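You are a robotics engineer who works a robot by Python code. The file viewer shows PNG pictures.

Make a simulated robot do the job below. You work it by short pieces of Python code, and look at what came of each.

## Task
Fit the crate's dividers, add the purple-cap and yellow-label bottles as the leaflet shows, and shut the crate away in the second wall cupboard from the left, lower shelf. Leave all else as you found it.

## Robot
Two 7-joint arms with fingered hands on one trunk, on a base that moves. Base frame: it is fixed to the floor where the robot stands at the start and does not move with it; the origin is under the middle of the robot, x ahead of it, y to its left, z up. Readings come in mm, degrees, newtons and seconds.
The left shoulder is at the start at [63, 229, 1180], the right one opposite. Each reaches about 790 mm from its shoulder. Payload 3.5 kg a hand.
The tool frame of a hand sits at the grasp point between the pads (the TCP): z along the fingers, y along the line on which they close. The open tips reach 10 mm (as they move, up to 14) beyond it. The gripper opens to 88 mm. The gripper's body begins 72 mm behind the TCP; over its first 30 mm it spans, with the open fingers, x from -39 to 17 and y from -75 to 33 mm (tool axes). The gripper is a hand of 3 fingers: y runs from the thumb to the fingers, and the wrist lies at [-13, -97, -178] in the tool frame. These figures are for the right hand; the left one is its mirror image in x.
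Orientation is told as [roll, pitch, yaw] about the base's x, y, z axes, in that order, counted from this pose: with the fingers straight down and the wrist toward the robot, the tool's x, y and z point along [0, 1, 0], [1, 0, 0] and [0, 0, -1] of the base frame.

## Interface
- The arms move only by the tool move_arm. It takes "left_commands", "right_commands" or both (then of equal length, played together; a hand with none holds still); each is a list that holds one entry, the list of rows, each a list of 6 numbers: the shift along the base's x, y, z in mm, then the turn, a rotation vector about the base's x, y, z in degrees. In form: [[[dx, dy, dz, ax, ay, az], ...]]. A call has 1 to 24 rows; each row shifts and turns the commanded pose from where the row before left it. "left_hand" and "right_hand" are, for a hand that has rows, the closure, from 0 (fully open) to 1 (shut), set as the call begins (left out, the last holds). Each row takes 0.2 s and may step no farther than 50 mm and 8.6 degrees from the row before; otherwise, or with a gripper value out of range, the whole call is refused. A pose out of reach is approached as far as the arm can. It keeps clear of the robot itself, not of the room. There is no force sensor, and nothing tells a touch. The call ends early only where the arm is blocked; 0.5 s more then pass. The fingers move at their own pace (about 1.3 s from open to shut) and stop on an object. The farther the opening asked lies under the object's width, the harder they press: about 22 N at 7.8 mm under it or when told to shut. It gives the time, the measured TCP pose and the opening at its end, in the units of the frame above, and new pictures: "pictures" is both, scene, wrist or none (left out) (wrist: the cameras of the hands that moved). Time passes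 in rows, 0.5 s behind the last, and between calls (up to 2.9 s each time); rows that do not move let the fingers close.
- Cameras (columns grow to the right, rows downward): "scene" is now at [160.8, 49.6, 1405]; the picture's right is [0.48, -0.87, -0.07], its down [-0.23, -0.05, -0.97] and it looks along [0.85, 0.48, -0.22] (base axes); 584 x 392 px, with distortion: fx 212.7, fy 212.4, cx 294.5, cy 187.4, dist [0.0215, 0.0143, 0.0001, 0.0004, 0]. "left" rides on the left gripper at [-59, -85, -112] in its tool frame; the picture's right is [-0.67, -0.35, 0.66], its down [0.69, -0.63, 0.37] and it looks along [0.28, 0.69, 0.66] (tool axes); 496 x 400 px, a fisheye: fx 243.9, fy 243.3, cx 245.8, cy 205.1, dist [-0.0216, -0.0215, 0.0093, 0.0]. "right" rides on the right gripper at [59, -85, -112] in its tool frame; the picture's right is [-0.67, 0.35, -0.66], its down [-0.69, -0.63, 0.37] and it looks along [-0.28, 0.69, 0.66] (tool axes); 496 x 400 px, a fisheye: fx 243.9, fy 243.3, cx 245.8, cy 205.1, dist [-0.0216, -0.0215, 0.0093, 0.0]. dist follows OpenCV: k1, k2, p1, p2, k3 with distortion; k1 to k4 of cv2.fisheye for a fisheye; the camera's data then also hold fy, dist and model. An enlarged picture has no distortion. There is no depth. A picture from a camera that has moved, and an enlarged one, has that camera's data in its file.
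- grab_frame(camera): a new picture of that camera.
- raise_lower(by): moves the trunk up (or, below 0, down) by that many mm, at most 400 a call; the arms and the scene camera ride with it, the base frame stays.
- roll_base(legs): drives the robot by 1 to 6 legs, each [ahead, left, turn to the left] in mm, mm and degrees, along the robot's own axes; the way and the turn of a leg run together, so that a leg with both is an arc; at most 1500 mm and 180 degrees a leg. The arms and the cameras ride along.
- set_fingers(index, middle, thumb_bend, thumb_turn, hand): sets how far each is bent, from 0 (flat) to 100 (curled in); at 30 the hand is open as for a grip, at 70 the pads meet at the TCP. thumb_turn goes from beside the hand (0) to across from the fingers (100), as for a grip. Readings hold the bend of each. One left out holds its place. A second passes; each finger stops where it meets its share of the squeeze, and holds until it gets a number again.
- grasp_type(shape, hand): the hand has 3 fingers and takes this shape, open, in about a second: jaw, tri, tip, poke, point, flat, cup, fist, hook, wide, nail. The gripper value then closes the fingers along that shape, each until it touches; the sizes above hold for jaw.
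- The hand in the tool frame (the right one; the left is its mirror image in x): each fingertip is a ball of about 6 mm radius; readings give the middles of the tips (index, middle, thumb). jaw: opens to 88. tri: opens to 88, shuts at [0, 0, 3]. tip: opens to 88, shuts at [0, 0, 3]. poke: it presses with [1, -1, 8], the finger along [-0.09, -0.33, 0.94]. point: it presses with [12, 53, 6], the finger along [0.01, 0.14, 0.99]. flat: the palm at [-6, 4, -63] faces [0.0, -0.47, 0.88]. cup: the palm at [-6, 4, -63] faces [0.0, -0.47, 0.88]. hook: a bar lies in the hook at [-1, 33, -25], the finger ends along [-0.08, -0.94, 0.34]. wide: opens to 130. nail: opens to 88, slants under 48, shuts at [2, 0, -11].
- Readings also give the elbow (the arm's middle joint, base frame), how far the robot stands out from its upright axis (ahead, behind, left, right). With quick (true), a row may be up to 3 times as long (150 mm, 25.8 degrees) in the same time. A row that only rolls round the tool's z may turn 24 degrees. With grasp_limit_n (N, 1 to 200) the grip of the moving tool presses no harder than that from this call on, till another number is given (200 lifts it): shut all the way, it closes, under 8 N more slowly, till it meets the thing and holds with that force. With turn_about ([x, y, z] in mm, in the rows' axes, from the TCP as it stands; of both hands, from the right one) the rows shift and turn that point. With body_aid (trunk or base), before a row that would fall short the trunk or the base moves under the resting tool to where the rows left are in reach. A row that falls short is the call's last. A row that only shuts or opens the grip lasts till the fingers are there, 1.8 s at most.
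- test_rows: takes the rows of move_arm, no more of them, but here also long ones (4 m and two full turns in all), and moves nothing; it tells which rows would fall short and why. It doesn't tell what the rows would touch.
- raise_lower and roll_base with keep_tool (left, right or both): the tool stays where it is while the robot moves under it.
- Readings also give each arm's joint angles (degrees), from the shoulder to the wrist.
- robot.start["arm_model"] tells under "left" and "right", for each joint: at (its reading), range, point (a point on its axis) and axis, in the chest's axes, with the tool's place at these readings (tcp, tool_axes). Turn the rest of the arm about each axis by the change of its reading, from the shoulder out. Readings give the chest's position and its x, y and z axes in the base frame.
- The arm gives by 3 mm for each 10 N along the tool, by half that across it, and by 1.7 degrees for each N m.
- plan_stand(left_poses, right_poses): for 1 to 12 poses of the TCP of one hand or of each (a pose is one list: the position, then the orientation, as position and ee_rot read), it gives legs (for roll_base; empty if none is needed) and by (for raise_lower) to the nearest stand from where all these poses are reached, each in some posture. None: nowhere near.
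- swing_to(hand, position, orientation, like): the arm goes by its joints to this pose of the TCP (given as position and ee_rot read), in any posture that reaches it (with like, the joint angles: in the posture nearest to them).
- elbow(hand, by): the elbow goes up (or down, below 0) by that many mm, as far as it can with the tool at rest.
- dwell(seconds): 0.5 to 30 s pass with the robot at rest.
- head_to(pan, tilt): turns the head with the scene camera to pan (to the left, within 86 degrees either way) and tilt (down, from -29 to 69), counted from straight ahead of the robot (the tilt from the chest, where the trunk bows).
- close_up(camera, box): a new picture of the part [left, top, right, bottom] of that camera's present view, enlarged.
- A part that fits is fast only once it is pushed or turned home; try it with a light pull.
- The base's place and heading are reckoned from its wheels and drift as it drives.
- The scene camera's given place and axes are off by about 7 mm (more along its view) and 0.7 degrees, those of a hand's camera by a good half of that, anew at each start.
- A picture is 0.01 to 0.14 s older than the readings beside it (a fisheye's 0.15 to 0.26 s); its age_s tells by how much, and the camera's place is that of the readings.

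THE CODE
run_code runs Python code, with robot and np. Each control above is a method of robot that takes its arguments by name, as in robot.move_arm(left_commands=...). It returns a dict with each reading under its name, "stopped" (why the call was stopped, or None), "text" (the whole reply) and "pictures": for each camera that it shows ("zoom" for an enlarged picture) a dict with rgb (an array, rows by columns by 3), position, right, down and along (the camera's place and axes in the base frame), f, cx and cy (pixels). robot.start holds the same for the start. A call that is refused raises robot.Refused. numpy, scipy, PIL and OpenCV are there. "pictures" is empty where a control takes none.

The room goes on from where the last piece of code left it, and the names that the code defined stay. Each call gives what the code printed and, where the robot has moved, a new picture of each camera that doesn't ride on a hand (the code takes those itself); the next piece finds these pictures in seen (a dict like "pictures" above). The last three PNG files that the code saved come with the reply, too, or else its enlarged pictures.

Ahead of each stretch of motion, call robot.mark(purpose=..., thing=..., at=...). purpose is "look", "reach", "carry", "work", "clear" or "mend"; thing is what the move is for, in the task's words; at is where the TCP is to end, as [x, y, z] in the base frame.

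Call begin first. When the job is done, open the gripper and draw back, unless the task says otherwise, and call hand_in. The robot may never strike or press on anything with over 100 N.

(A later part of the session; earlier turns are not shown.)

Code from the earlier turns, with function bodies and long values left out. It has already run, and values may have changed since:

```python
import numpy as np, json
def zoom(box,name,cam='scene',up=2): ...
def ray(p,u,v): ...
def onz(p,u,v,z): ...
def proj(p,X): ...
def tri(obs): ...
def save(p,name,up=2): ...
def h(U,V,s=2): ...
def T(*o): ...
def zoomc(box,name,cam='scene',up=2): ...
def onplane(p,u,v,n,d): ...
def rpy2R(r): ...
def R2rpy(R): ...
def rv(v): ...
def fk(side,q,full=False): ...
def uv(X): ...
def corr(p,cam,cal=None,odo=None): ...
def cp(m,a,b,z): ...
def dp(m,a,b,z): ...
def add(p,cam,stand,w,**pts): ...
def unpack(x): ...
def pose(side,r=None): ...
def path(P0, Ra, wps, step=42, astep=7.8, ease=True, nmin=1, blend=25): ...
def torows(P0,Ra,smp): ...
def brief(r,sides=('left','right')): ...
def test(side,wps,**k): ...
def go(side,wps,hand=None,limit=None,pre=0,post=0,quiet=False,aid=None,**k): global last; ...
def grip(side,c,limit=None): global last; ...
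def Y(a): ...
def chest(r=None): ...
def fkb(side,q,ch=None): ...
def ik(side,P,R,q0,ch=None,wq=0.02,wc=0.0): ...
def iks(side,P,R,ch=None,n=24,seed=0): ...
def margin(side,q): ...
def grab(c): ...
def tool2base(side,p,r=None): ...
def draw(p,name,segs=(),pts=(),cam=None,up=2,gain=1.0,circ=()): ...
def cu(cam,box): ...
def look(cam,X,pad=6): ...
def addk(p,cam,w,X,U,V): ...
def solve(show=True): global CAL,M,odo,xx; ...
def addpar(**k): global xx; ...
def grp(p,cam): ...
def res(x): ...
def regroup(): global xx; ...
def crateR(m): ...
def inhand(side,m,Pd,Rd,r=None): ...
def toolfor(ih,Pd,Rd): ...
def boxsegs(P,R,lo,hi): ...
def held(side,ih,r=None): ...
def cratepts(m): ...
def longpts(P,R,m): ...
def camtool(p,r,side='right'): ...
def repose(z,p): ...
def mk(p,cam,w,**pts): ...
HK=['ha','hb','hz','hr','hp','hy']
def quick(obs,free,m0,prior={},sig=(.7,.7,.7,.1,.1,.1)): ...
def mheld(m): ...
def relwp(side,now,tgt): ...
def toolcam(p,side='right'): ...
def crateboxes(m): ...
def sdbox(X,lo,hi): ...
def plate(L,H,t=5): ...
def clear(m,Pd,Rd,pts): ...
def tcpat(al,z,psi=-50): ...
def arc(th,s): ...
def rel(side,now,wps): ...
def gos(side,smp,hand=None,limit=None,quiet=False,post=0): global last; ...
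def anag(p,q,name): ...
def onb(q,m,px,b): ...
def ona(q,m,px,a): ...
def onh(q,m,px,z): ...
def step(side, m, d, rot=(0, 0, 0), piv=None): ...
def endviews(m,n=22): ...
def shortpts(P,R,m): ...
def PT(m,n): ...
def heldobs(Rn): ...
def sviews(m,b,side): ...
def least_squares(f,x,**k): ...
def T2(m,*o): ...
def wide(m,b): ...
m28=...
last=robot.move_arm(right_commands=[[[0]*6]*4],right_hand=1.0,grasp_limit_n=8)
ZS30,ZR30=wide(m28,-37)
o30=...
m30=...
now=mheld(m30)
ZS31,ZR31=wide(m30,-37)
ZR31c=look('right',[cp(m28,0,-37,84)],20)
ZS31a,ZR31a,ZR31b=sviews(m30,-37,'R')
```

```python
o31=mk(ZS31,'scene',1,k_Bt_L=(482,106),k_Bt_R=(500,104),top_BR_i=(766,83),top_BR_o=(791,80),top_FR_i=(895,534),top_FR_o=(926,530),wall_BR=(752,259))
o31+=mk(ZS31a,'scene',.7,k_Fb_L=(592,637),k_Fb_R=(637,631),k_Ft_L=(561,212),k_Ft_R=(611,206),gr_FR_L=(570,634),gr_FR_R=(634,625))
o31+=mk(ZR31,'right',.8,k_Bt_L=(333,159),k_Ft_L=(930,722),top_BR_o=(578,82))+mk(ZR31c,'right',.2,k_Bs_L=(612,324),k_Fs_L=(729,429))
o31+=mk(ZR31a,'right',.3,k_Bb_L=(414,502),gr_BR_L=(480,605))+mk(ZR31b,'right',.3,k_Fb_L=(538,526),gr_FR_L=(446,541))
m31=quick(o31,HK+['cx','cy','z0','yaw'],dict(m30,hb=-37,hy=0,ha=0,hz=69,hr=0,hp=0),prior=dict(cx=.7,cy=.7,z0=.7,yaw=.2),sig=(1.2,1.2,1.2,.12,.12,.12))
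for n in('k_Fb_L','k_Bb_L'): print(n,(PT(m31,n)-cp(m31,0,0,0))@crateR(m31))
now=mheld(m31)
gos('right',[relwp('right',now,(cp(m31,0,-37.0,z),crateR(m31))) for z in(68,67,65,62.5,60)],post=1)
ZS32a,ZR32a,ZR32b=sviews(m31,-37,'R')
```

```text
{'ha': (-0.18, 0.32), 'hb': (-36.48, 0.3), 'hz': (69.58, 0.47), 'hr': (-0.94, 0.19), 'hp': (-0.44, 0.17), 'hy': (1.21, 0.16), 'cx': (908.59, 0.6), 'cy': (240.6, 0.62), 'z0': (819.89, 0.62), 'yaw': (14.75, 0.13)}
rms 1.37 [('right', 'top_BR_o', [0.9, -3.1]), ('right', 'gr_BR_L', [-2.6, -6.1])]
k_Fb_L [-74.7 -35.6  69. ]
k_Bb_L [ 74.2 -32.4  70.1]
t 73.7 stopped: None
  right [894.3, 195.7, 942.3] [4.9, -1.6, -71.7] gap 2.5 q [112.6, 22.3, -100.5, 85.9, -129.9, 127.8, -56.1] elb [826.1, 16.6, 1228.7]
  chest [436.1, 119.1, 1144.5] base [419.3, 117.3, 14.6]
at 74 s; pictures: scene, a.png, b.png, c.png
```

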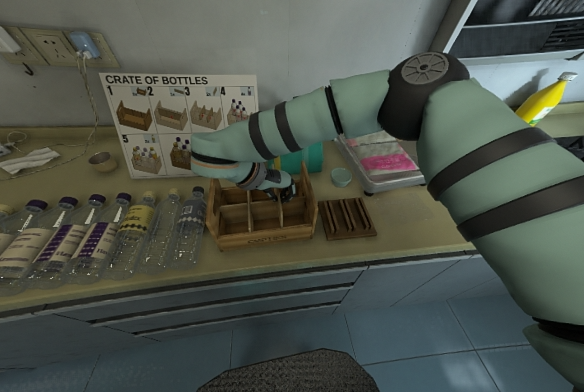

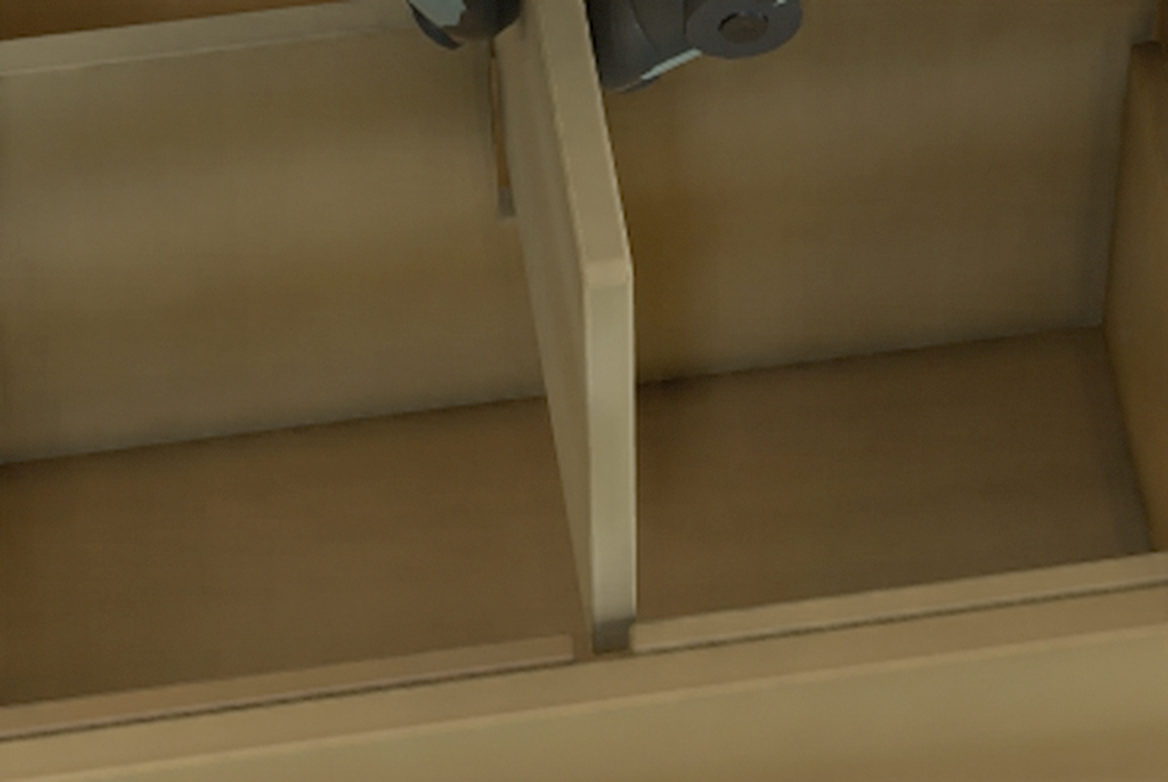

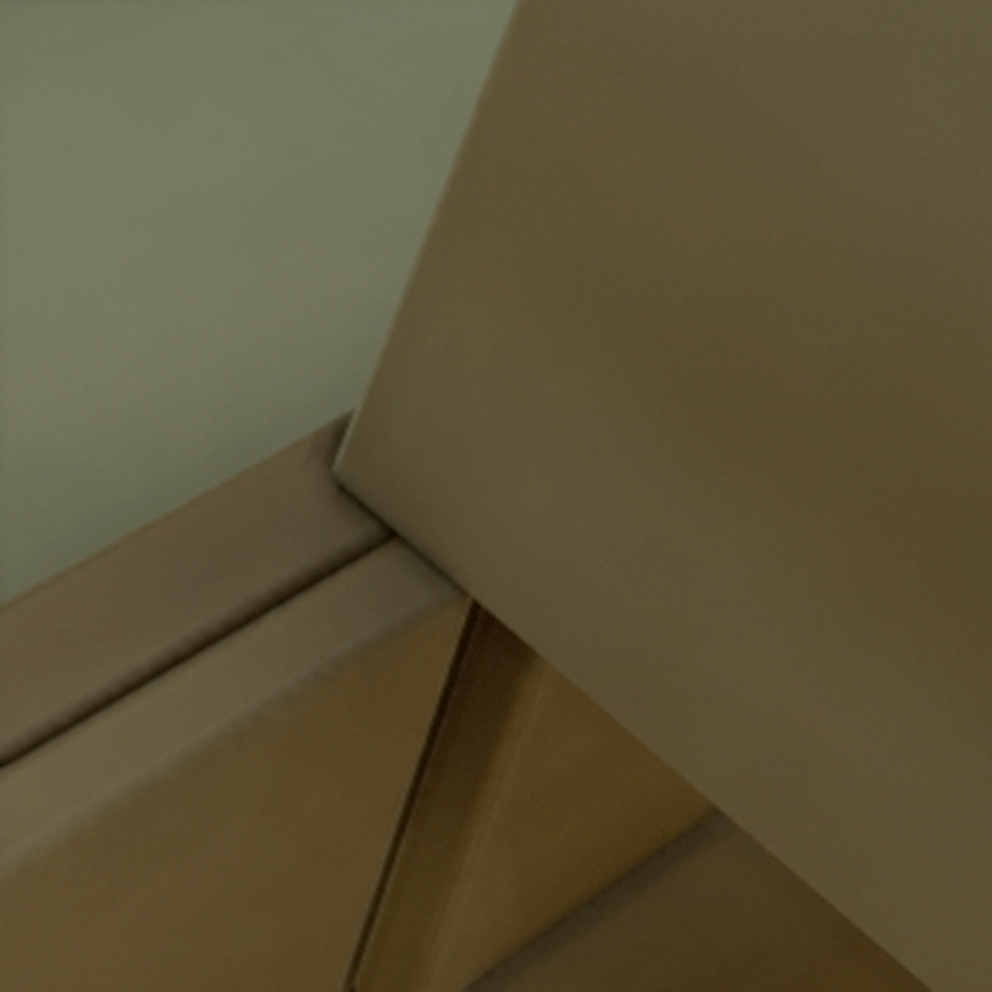

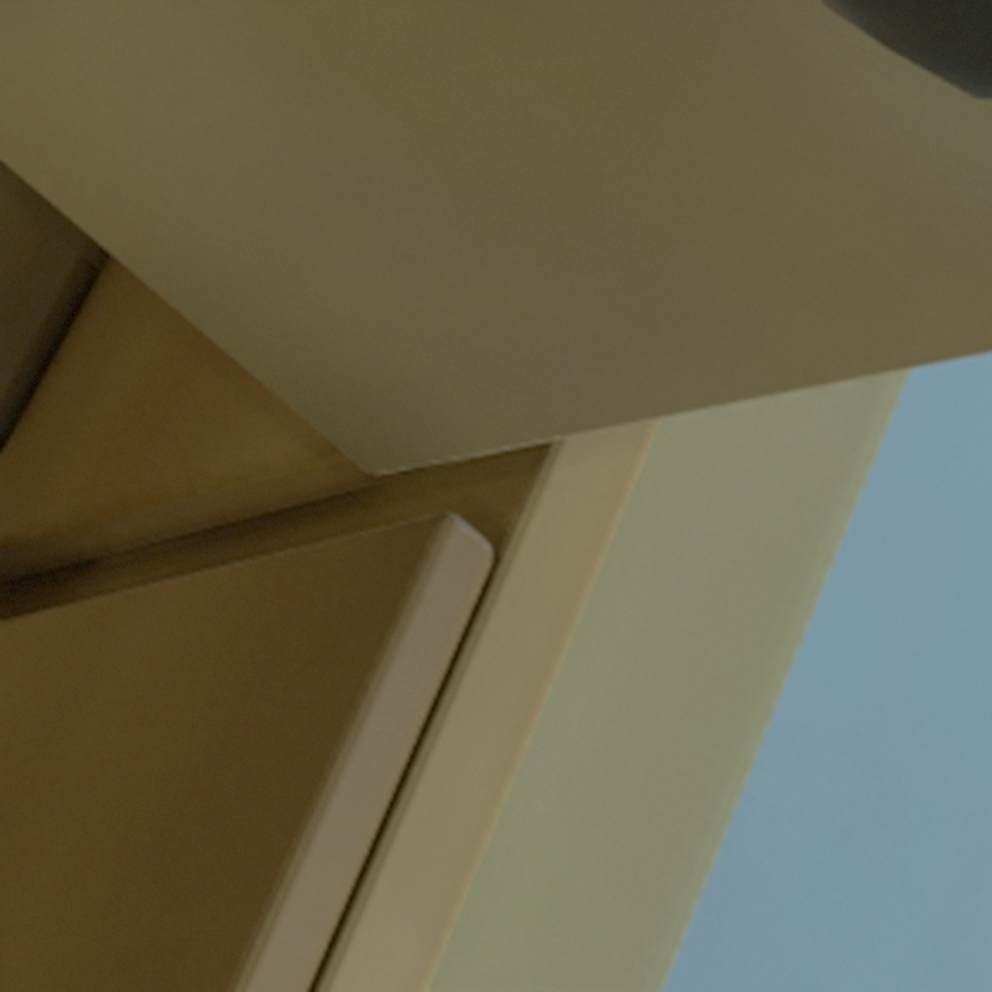

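```python
q=corr(ZR32a,'right')
print('B corner',onh(q,m31,(330,474),65.1),'bottom edge',onh(q,m31,(397,533),65.1),onh(q,m31,(472,598),64.9),'wall line',onh(q,m31,(5,762),65.1),onh(q,m31,(390,535),65.1),'groove L edge',ona(q,m31,(470,602),72),ona(q,m31,(345,988),72))
q=corr(ZR31a,'right');print('before: grooveL',onh(q,m31,(420,553),65.1),onh(q,m31,(480,605),65.1),'corner',[onh(q,m31,(414,502),z) for z in(69,70,71)])
print('F',T2(m31,(ZS32a,'scene',593,655),(ZR32b,'right',372,477)),'groove wall corner',T2(m31,(ZS32a,'scene',573,661),(ZR32b,'right',495,550)))
q=corr(ZS32a,'scene');print('top',[ona(q,m31,px,-75) for px in[(583,276),(633,272)]])
```

```text
B corner [ 79.5 -32.4  65.1] bottom edge [ 75.7 -32.3  65.1] [ 71.6 -32.4  64.9] wall line [ 75.8 -13.7  65.1] [ 75.8 -32.   65.1] groove L edge [ 72.  -32.9  63.4] [ 72.  -33.1  20.7]
before: grooveL [ 74.  -31.5  65.1] [ 70.5 -31.5  65.1] corner [array([ 74.8, -31.3,  69. ]), array([ 74.5, -30.8,  70. ]), array([ 74.1, -30.3,  71. ])]
F (array([-70.7, -36.6,  56.2]), [0.3, 0.3]) groove wall corner (array([-75.3, -34.1,  63.5]), [0.2, 0.2])
top [array([-75. , -36.9, 133.9]), array([-75. , -41.7, 133.5])]
at 74 s; pictures: none, as the robot has not moved
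```

```python
robot.mark(purpose='mend',thing='second short divider',at=list(cp(m31,-25,-38.5,68)))
m32=dict(m31,ha=3.9,hb=-36.9,hz=60.9,hr=1.2,hp=-3.3,hy=1.15)
now=mheld(m32)
gos('right',[relwp('right',now,(cp(m31,a,-36.9,z),crateR(m31)@rv([1.2*k,-3.3*k,1.15*k]))) for a,z,k in[(2,64.5,.5),(-.2,67.5,0),(-.2,67,0)]],post=1)
ZS33a,ZR33a,ZR33b=sviews(m31,-37,'R')
```

```text
t 74.6 stopped: None
  right [893.7, 196.3, 948.8] [1.5, -2.2, -72.7] gap 2.5 q [114.0, 21.1, -101.5, 82.3, -127.1, 129.7, -60.8] elb [819.0, 24.0, 1234.0]
  chest [436.2, 119.0, 1144.5] base [419.3, 117.3, 14.6]
at 75 s; pictures: scene, a.png, b.png, c.png
```

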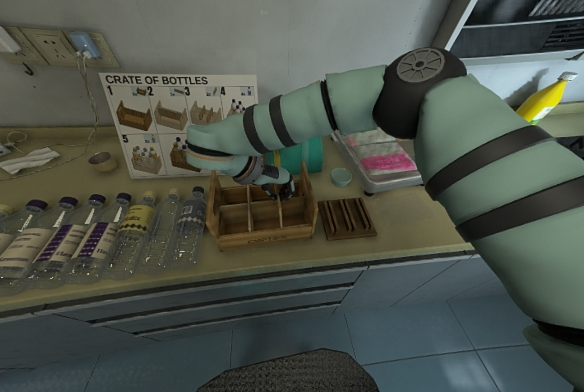

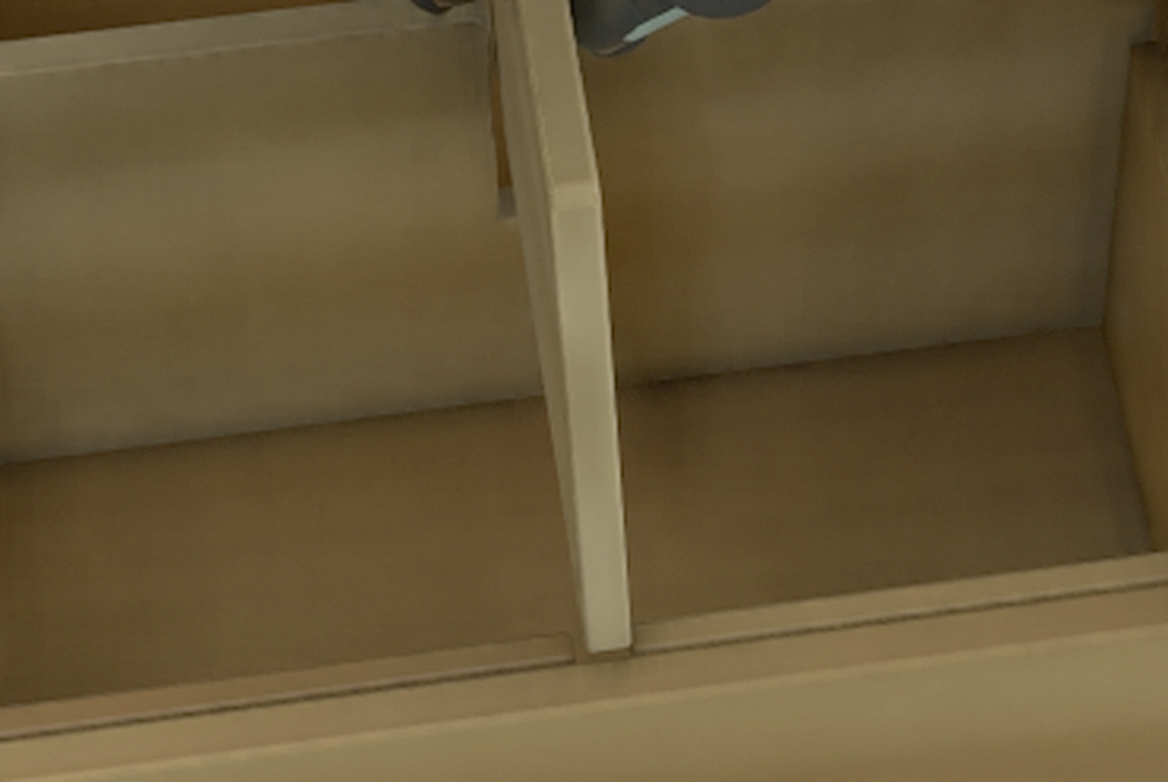

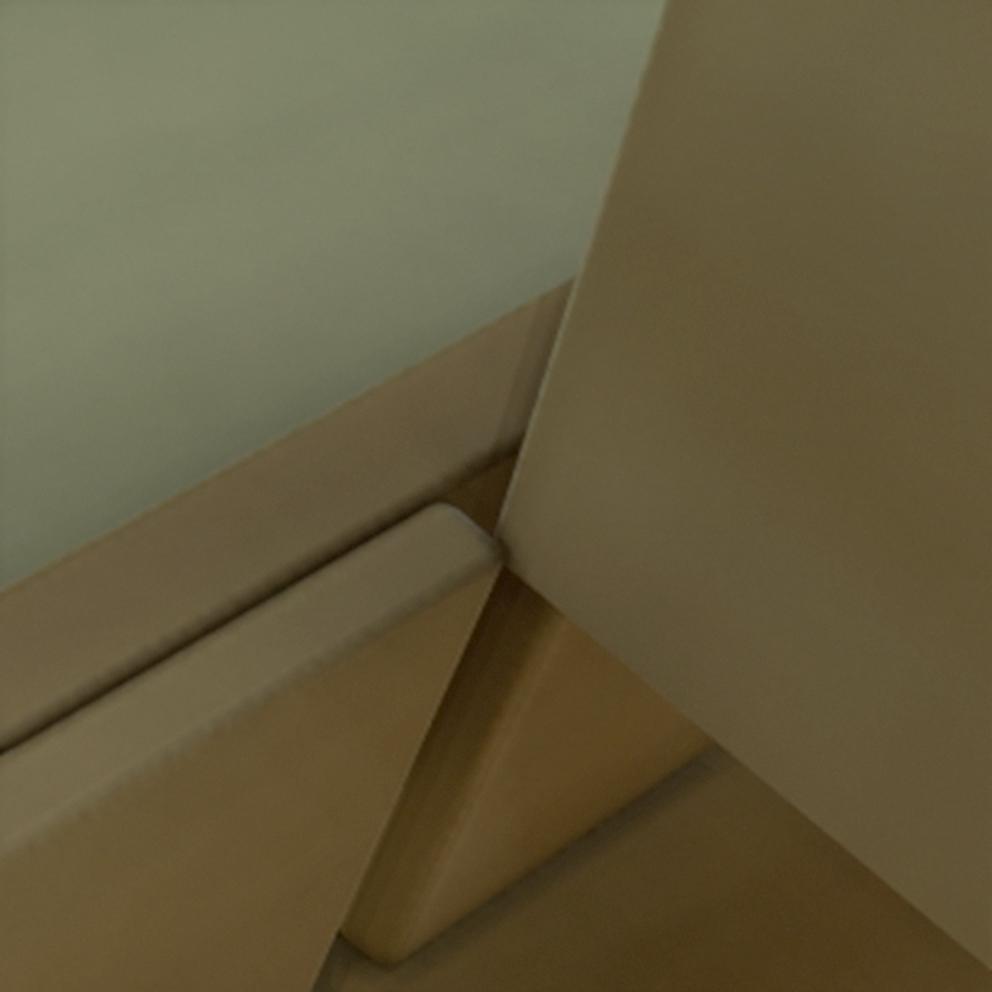

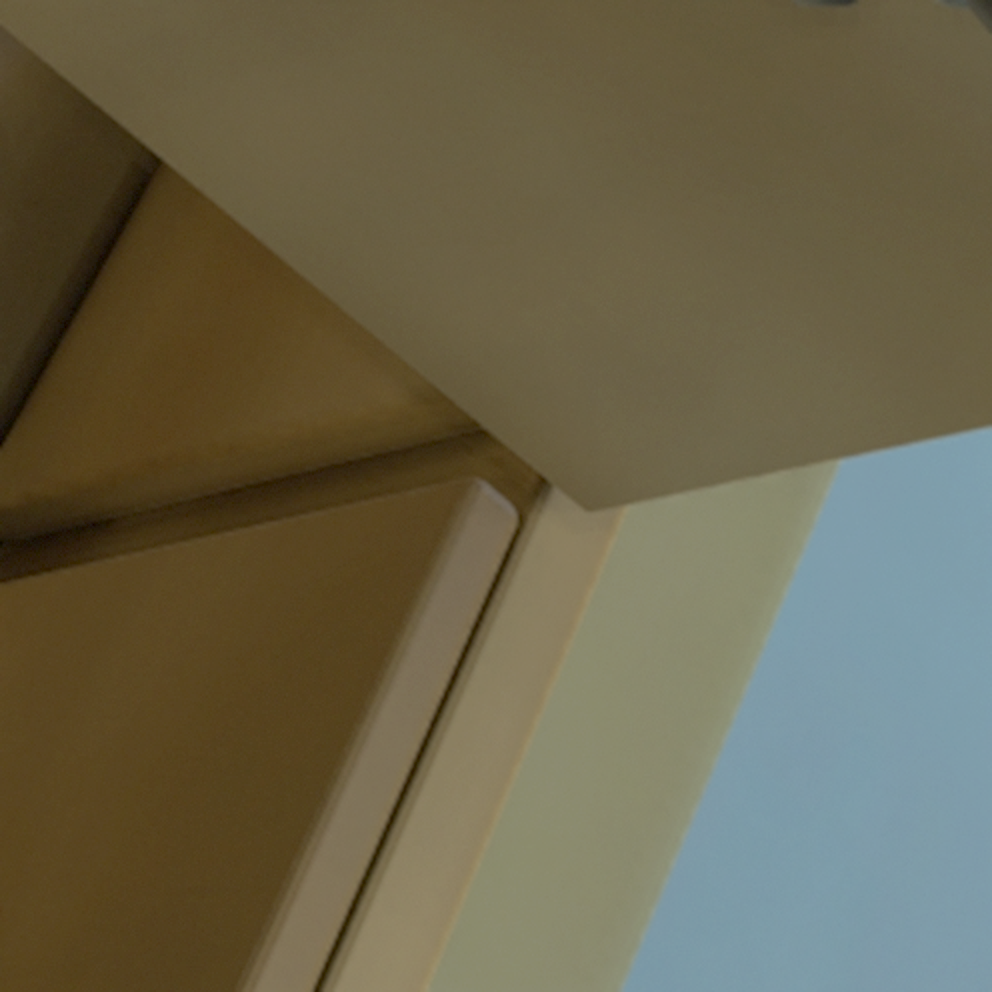

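```python
Fc,_=T2(m31,(ZS33a,'scene',586,655),(ZR33b,'right',590,513));Gw,_=T2(m31,(ZS33a,'scene',573,661),(ZR33b,'right',521,517));print('F',Fc,'groove wall corner',Gw)
q=corr(ZR33a,'right');print('grooveL',onh(q,m31,(440,499),65.1),onh(q,m31,(503,555),65.1),'corner',[onh(q,m31,(492,552),z) for z in(63,64,65,66,67)])
q=corr(ZS33a,'scene');print('top',[ona(q,m31,px,-75) for px in[(551,196),(601,190)]],'bottom',[ona(q,m31,px,Fc[0]) for px in[(586,655),(632,650)]],[onh(q,m31,px,65.1) for px in[(573,661),(634,652)]])
```

```text
F [-77.1 -35.9  67.9] groove wall corner [-75.4 -34.8  64.3]
grooveL [ 76.2 -34.5  65.1] [ 72.6 -34.5  65.1] corner [array([ 73.6, -35.3,  63. ]), array([ 73.3, -34.8,  64. ]), array([ 73. , -34.3,  65. ]), array([ 72.7, -33.8,  66. ]), array([ 72.4, -33.3,  67. ])]
top [array([-75. , -34.3, 147.5]), array([-75. , -39. , 147.5])] bottom [array([-77.1, -35.6,  67.6]), array([-77.1, -40.5,  67.3])] [array([-76.2, -34.3,  65.1]), array([-76.1, -40.8,  65.1])]
at 75 s; pictures: none, as the robot has not moved
```

```python
robot.mark(purpose='carry',thing='second short divider',at=list(cp(m31,-25,-38.5,68)))
gos('right',[step('right',m31,d) for d in[(1.5,0,0),(2.4,.1,0),(2.4,.1,-1.5),(2.4,.1,-4),(2.4,.1,-7)]],post=1)
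ZS34a,ZR34a,ZR34b=sviews(m31,-37,'R')
```

```text
t 75.9 stopped: None
  right [895.2, 197.4, 942.8] [1.5, -2.3, -72.7] gap 3.3 q [113.2, 20.5, -101.8, 81.3, -127.3, 129.1, -60.6] elb [823.3, 25.6, 1227.6]
  chest [436.2, 119.2, 1144.5] base [419.3, 117.3, 14.6]
at 76 s; pictures: scene, a.png, b.png, c.png
```

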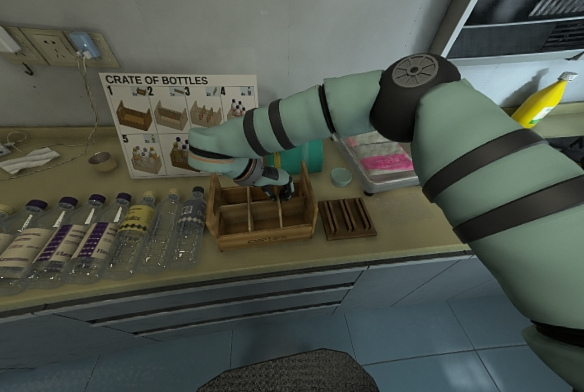

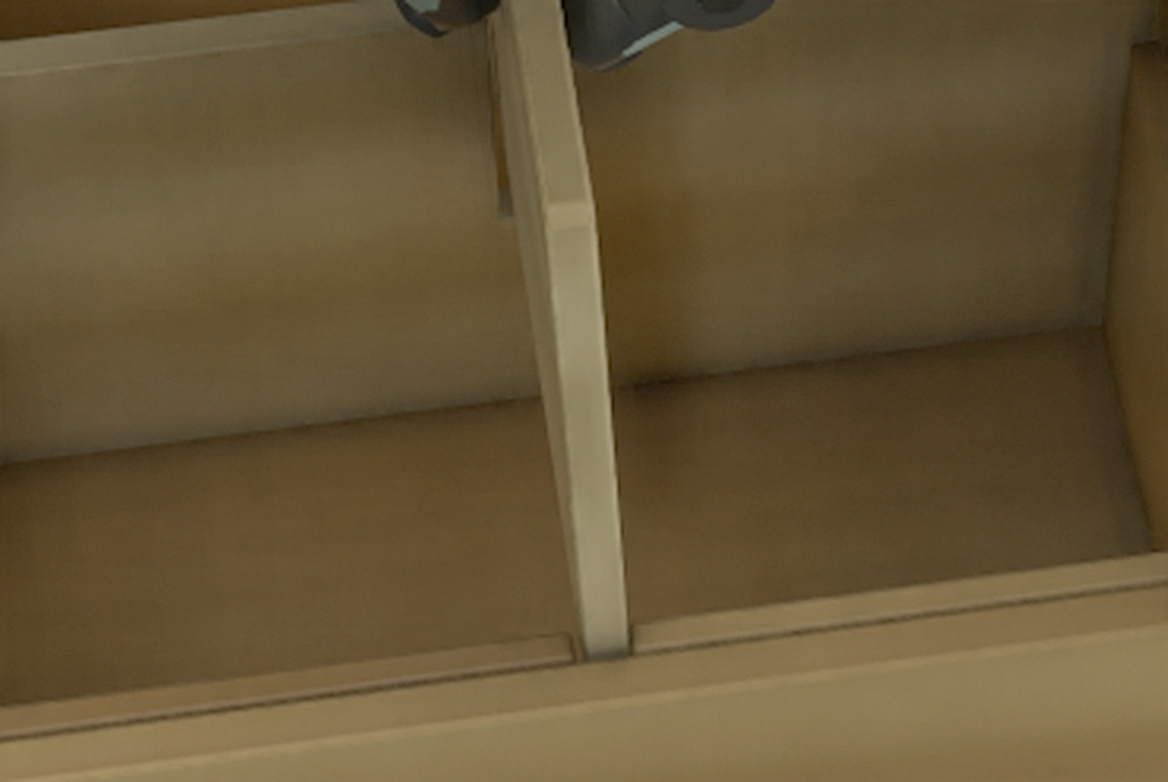

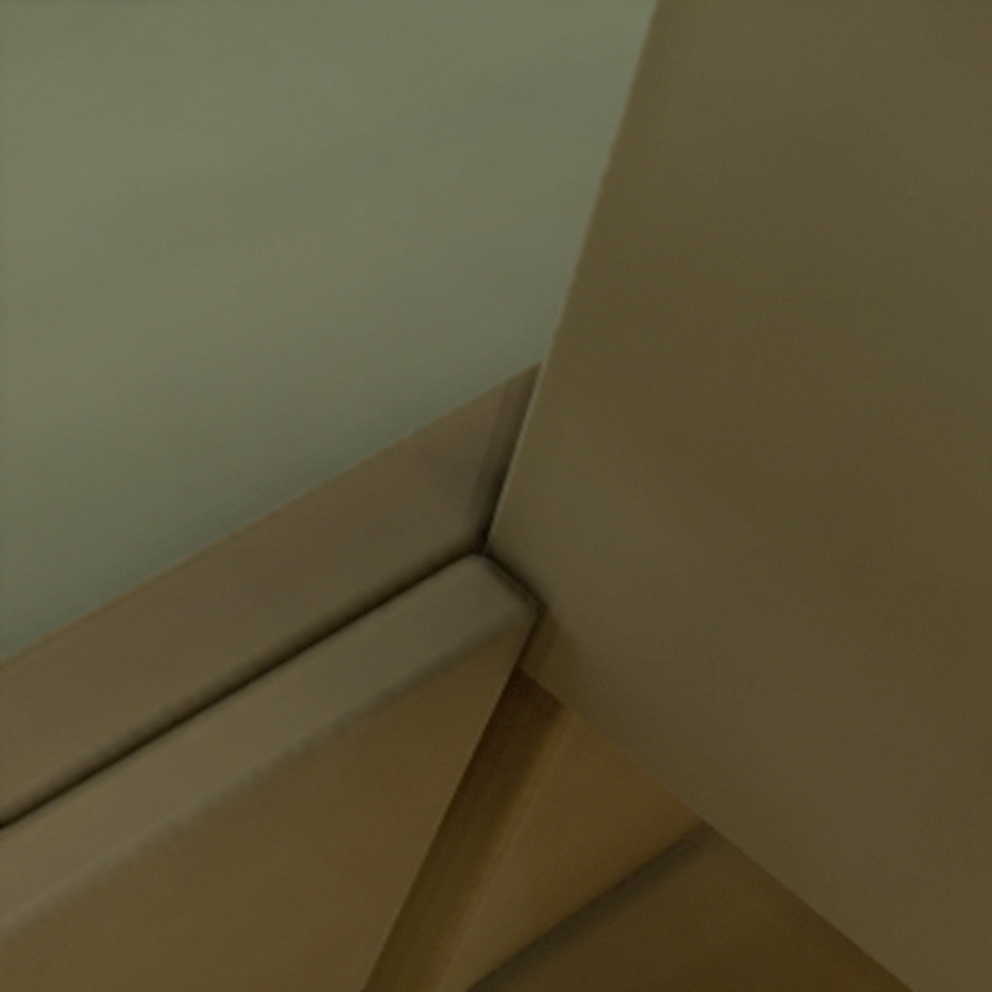

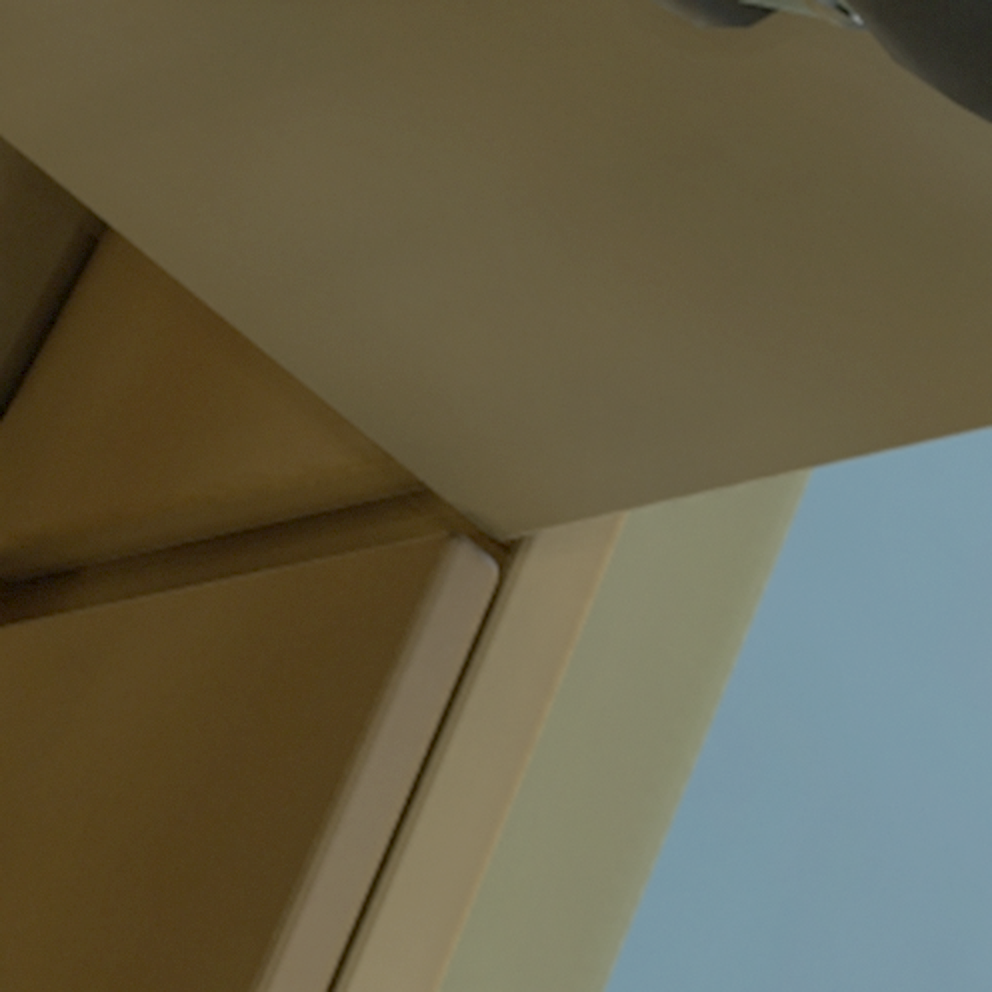

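```python
pv=cp(m31,0,-37,60)
gos('right',[step('right',m31,(0,0,-z),(0,p_,0),pv) for p_,z in[(-.6,3),(-1.2,8),(-1.6,14),(-1.8,21),(-1.8,29),(-1.8,38),(-1.8,46),(-1.8,52),(-1.8,56)]])
R35=grab('right');ZS35,ZR35=wide(m31,-37)
P,R=toolcam(R35);print((P-cp(m31,0,0,0))@crateR(m31))
```

```text
t 78.1 stopped: None
  right [893.2, 197.1, 886.5] [3.3, -2.4, -72.7] gap 2.6 q [104.7, 17.2, -101.7, 79.2, -133.5, 126.3, -55.5] elb [828.6, 28.7, 1186.3]
  chest [433.4, 117.3, 1150.7] base [419.3, 117.3, 14.6]
[-26.7 -36.1  67.7]
at 78 s; pictures: scene, a.png, b.png
```

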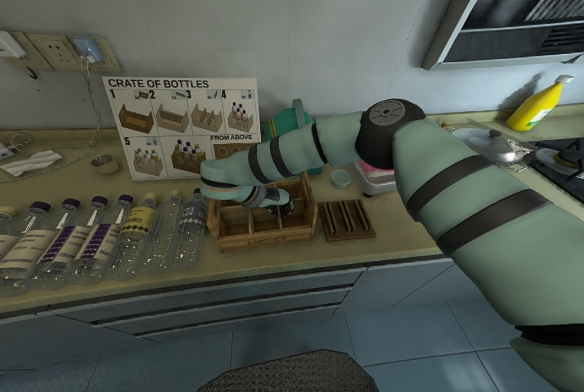

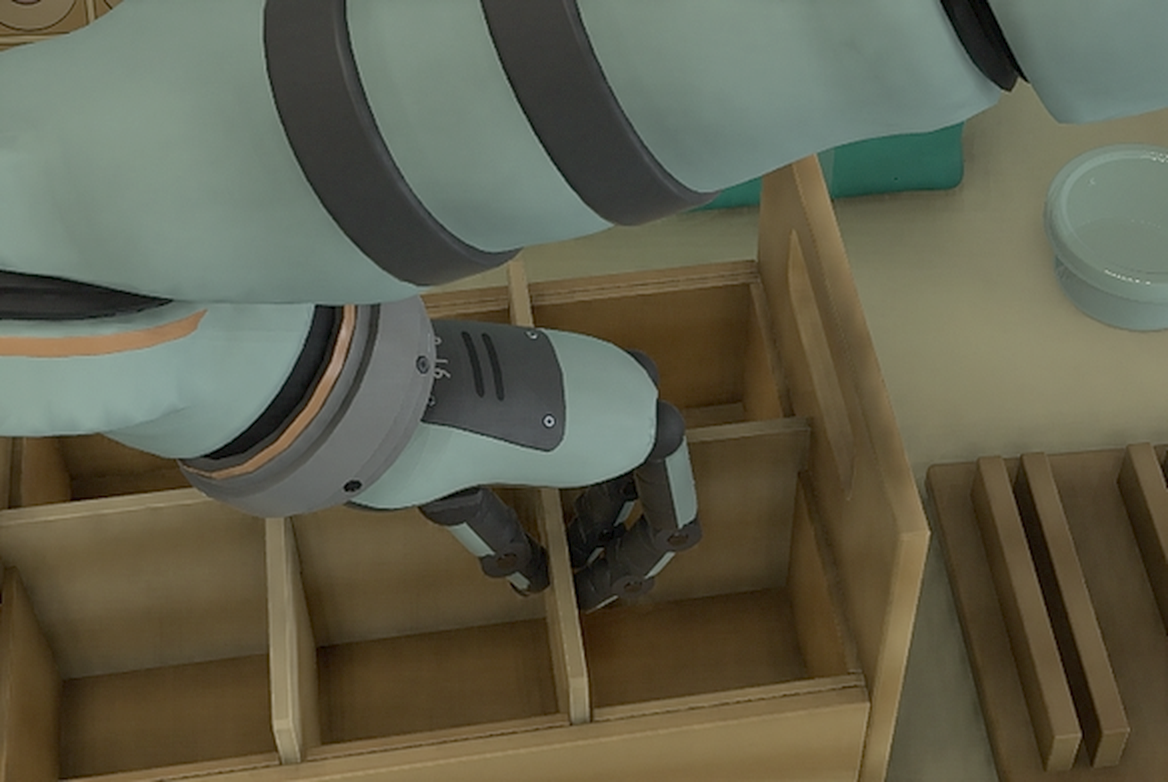

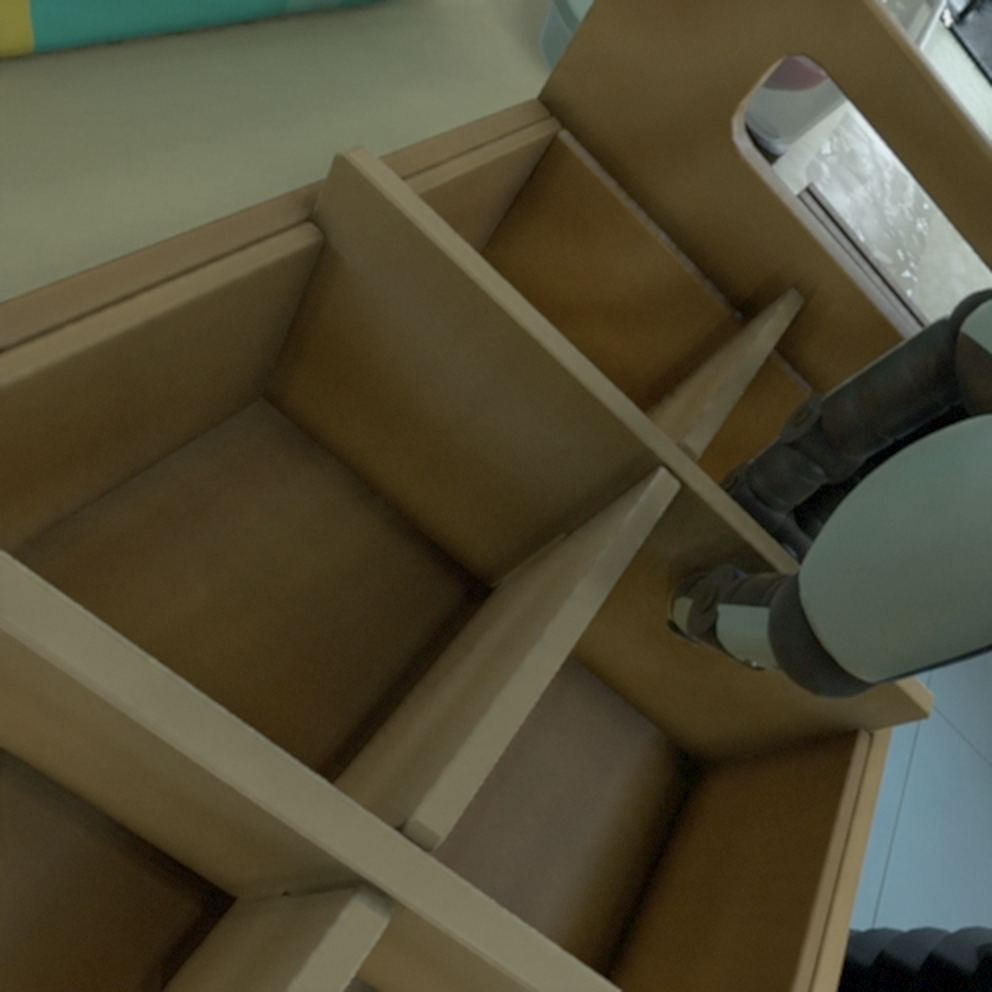

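```python
ZSb=cu('scene',[0,180,130,300]);draw(ZSb,'a.png',gain=1.3)
ZSb2=cu('scene',[90,180,215,285]);draw(ZSb2,'b.png',gain=1.3)
ZLb=cu('left',[275,160,420,325]);draw(ZLb,'c.png',gain=1.3);
```

```text
at 78 s; pictures: a.png, b.png, c.png
```

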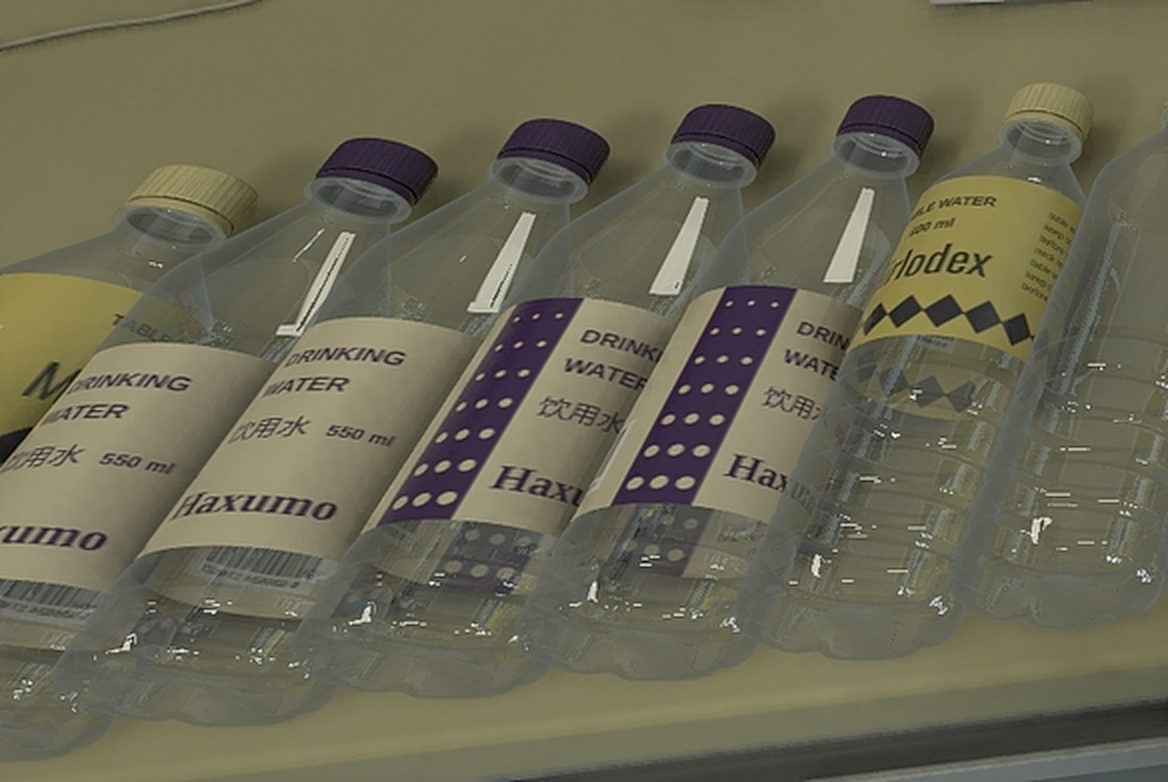

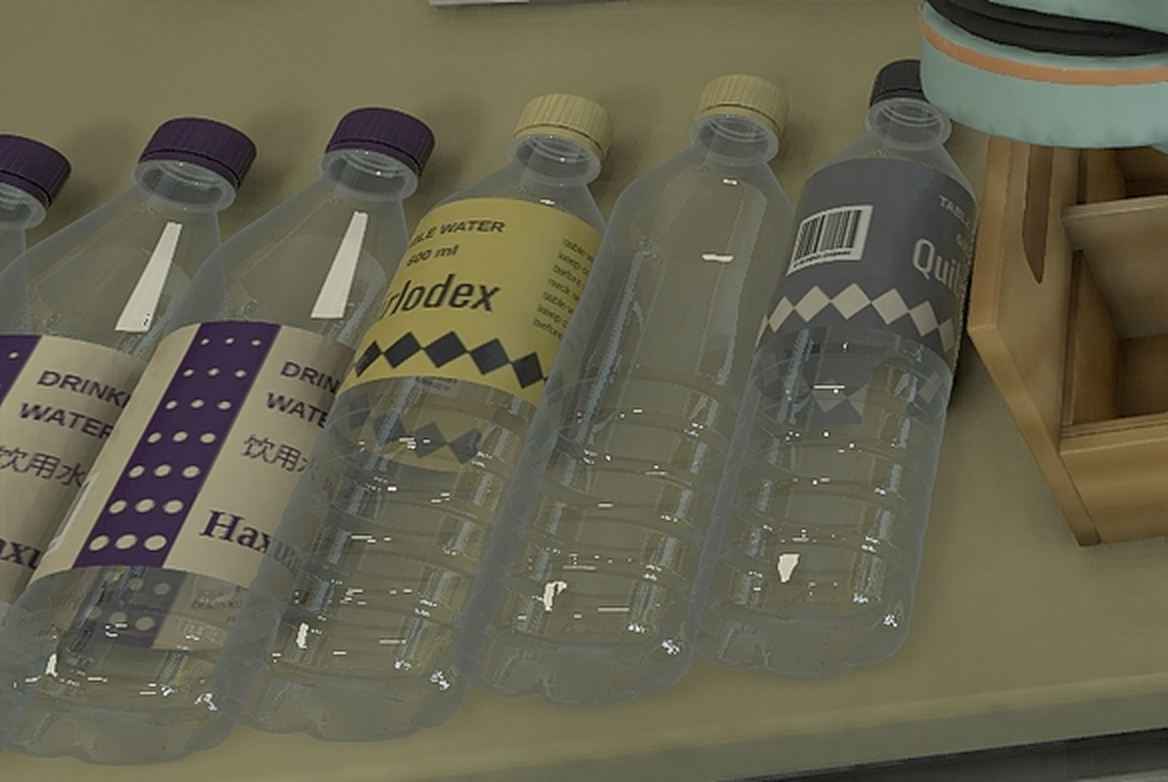

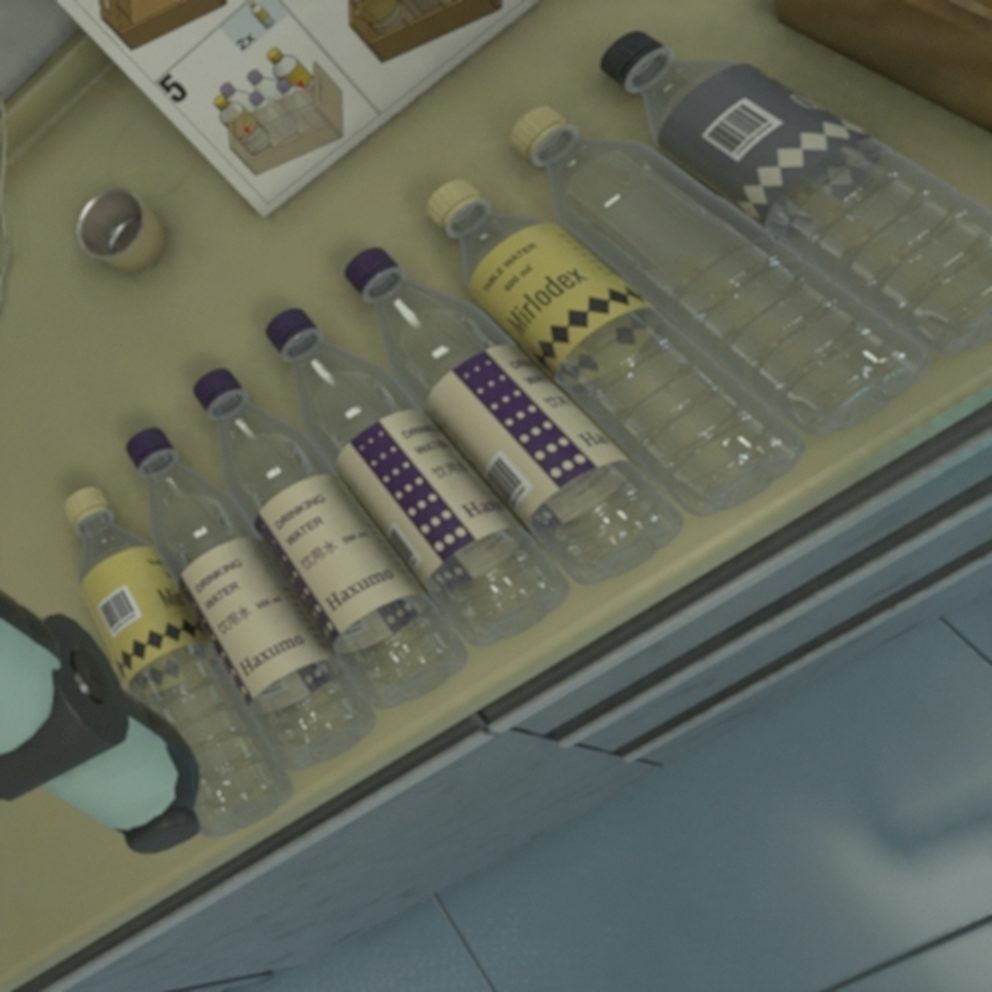

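```python
th=np.radians(14.78);Uh=np.array([np.cos(th),np.sin(th),0]);Vh=np.array([-np.sin(th),np.cos(th),0]);Zh=np.array([0,0,1.])
RW=np.stack([Uh,Vh,Zh],1)
def W(u,v,z): return RW@np.array([u,v,z],float)
def uv(X): return RW.T@np.array(X,float)
print('crate',uv(cp(m31,0,0,0)),'base',uv([419.3,117.3,0]))
capS=[(190,205),(376,176),(552,156),(722,140),(885,130),(1049,117)]
capL=[(88,505),(149,446),(217,388),(290,329),(371,269),(452,201)]
for a,b in zip(capS,capL):
    X,e=tri([(corr(ZSb,'scene'),*h(*a)),(corr(ZLb,'left'),*h(*b))]);print(uv(X),e,uv(onz(corr(ZSb,'scene'),*h(*a),852.5)),uv(onz(corr(ZLb,'left'),*h(*b),852.5)))
q=corr(ZLb,'left')
print('bases',[uv(onz(q,*h(*p),852)) for p in[(250,815),(330,748),(420,685),(523,621),(630,558),(750,485)]])
print('tops',[uv(onz(q,*h(*p),852)) for p in[(83,494),(144,435),(211,376),(283,317),(363,257),(443,190)]])
print('edge',[uv(onz(q,*h(*p),820)) for p in[(0,985),(480,700),(990,400)]])
print('cup',uv(onz(q,*h(135,240),820)),'leaflet',uv(onz(q,*h(264,217),820)))
```

```text
crate [939.9   0.9 819.9] base [435.4   6.5   0. ]
[1047.4  639.2  858.1] [2.4, 2.4] [1049.6  646.3  852.5] [1053.   640.8  852.5]
[1052.3  576.   857.7] [1.9, 1.9] [1054.8  582.   852.5] [1057.2  577.   852.5]
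[1052.8  511.8  857.4] [1.5, 1.5] [1055.6  516.9  852.5] [1057.1  512.2  852.5]
[1051.9  447.5  856.5] [1.0, 1.0] [1054.4  451.3  852.5] [1055.2  447.6  852.5]
[1047.2  382.5  856.5] [0.7, 0.7] [1050.1  385.7  852.5] [1050.1  382.2  852.5]
[1047.4  317.7  854.1] [1.3, 1.3] [1047.4  318.9  852.5] [1049.6  317.   852.5]
bases [array([831.7, 653.4, 852. ]), array([836.4, 589.1, 852. ]), array([836.5, 524.7, 852. ]), array([833.4, 458.4, 852. ]), array([829.2, 395.6, 852. ]), array([825.6, 329.5, 852. ])]
tops [array([1062.7,  639.9,  852. ]), array([1066.8,  575.6,  852. ]), array([1067.6,  510.5,  852. ]), array([1065.8,  445.7,  852. ]), array([1060.9,  380.3,  852. ]), array([1060. ,  315.4,  852. ])]
edge [array([840.6, 888. , 820. ]), array([820.8, 509. , 820. ]), array([804.9, 226.2, 820. ])]
cup [1226.3  496.6  820. ] leaflet [1158.4  409.4  820. ]
at 78 s; pictures: none, as the robot has not moved
```

```python
Zk=cu('scene',[108,186,158,220]);draw(Zk,'a.png',gain=1.6)
Zk2=cu('left',[340,183,380,223]);draw(Zk2,'b.png',gain=1.6);
```

```text
at 78 s; pictures: a.png, b.png
```

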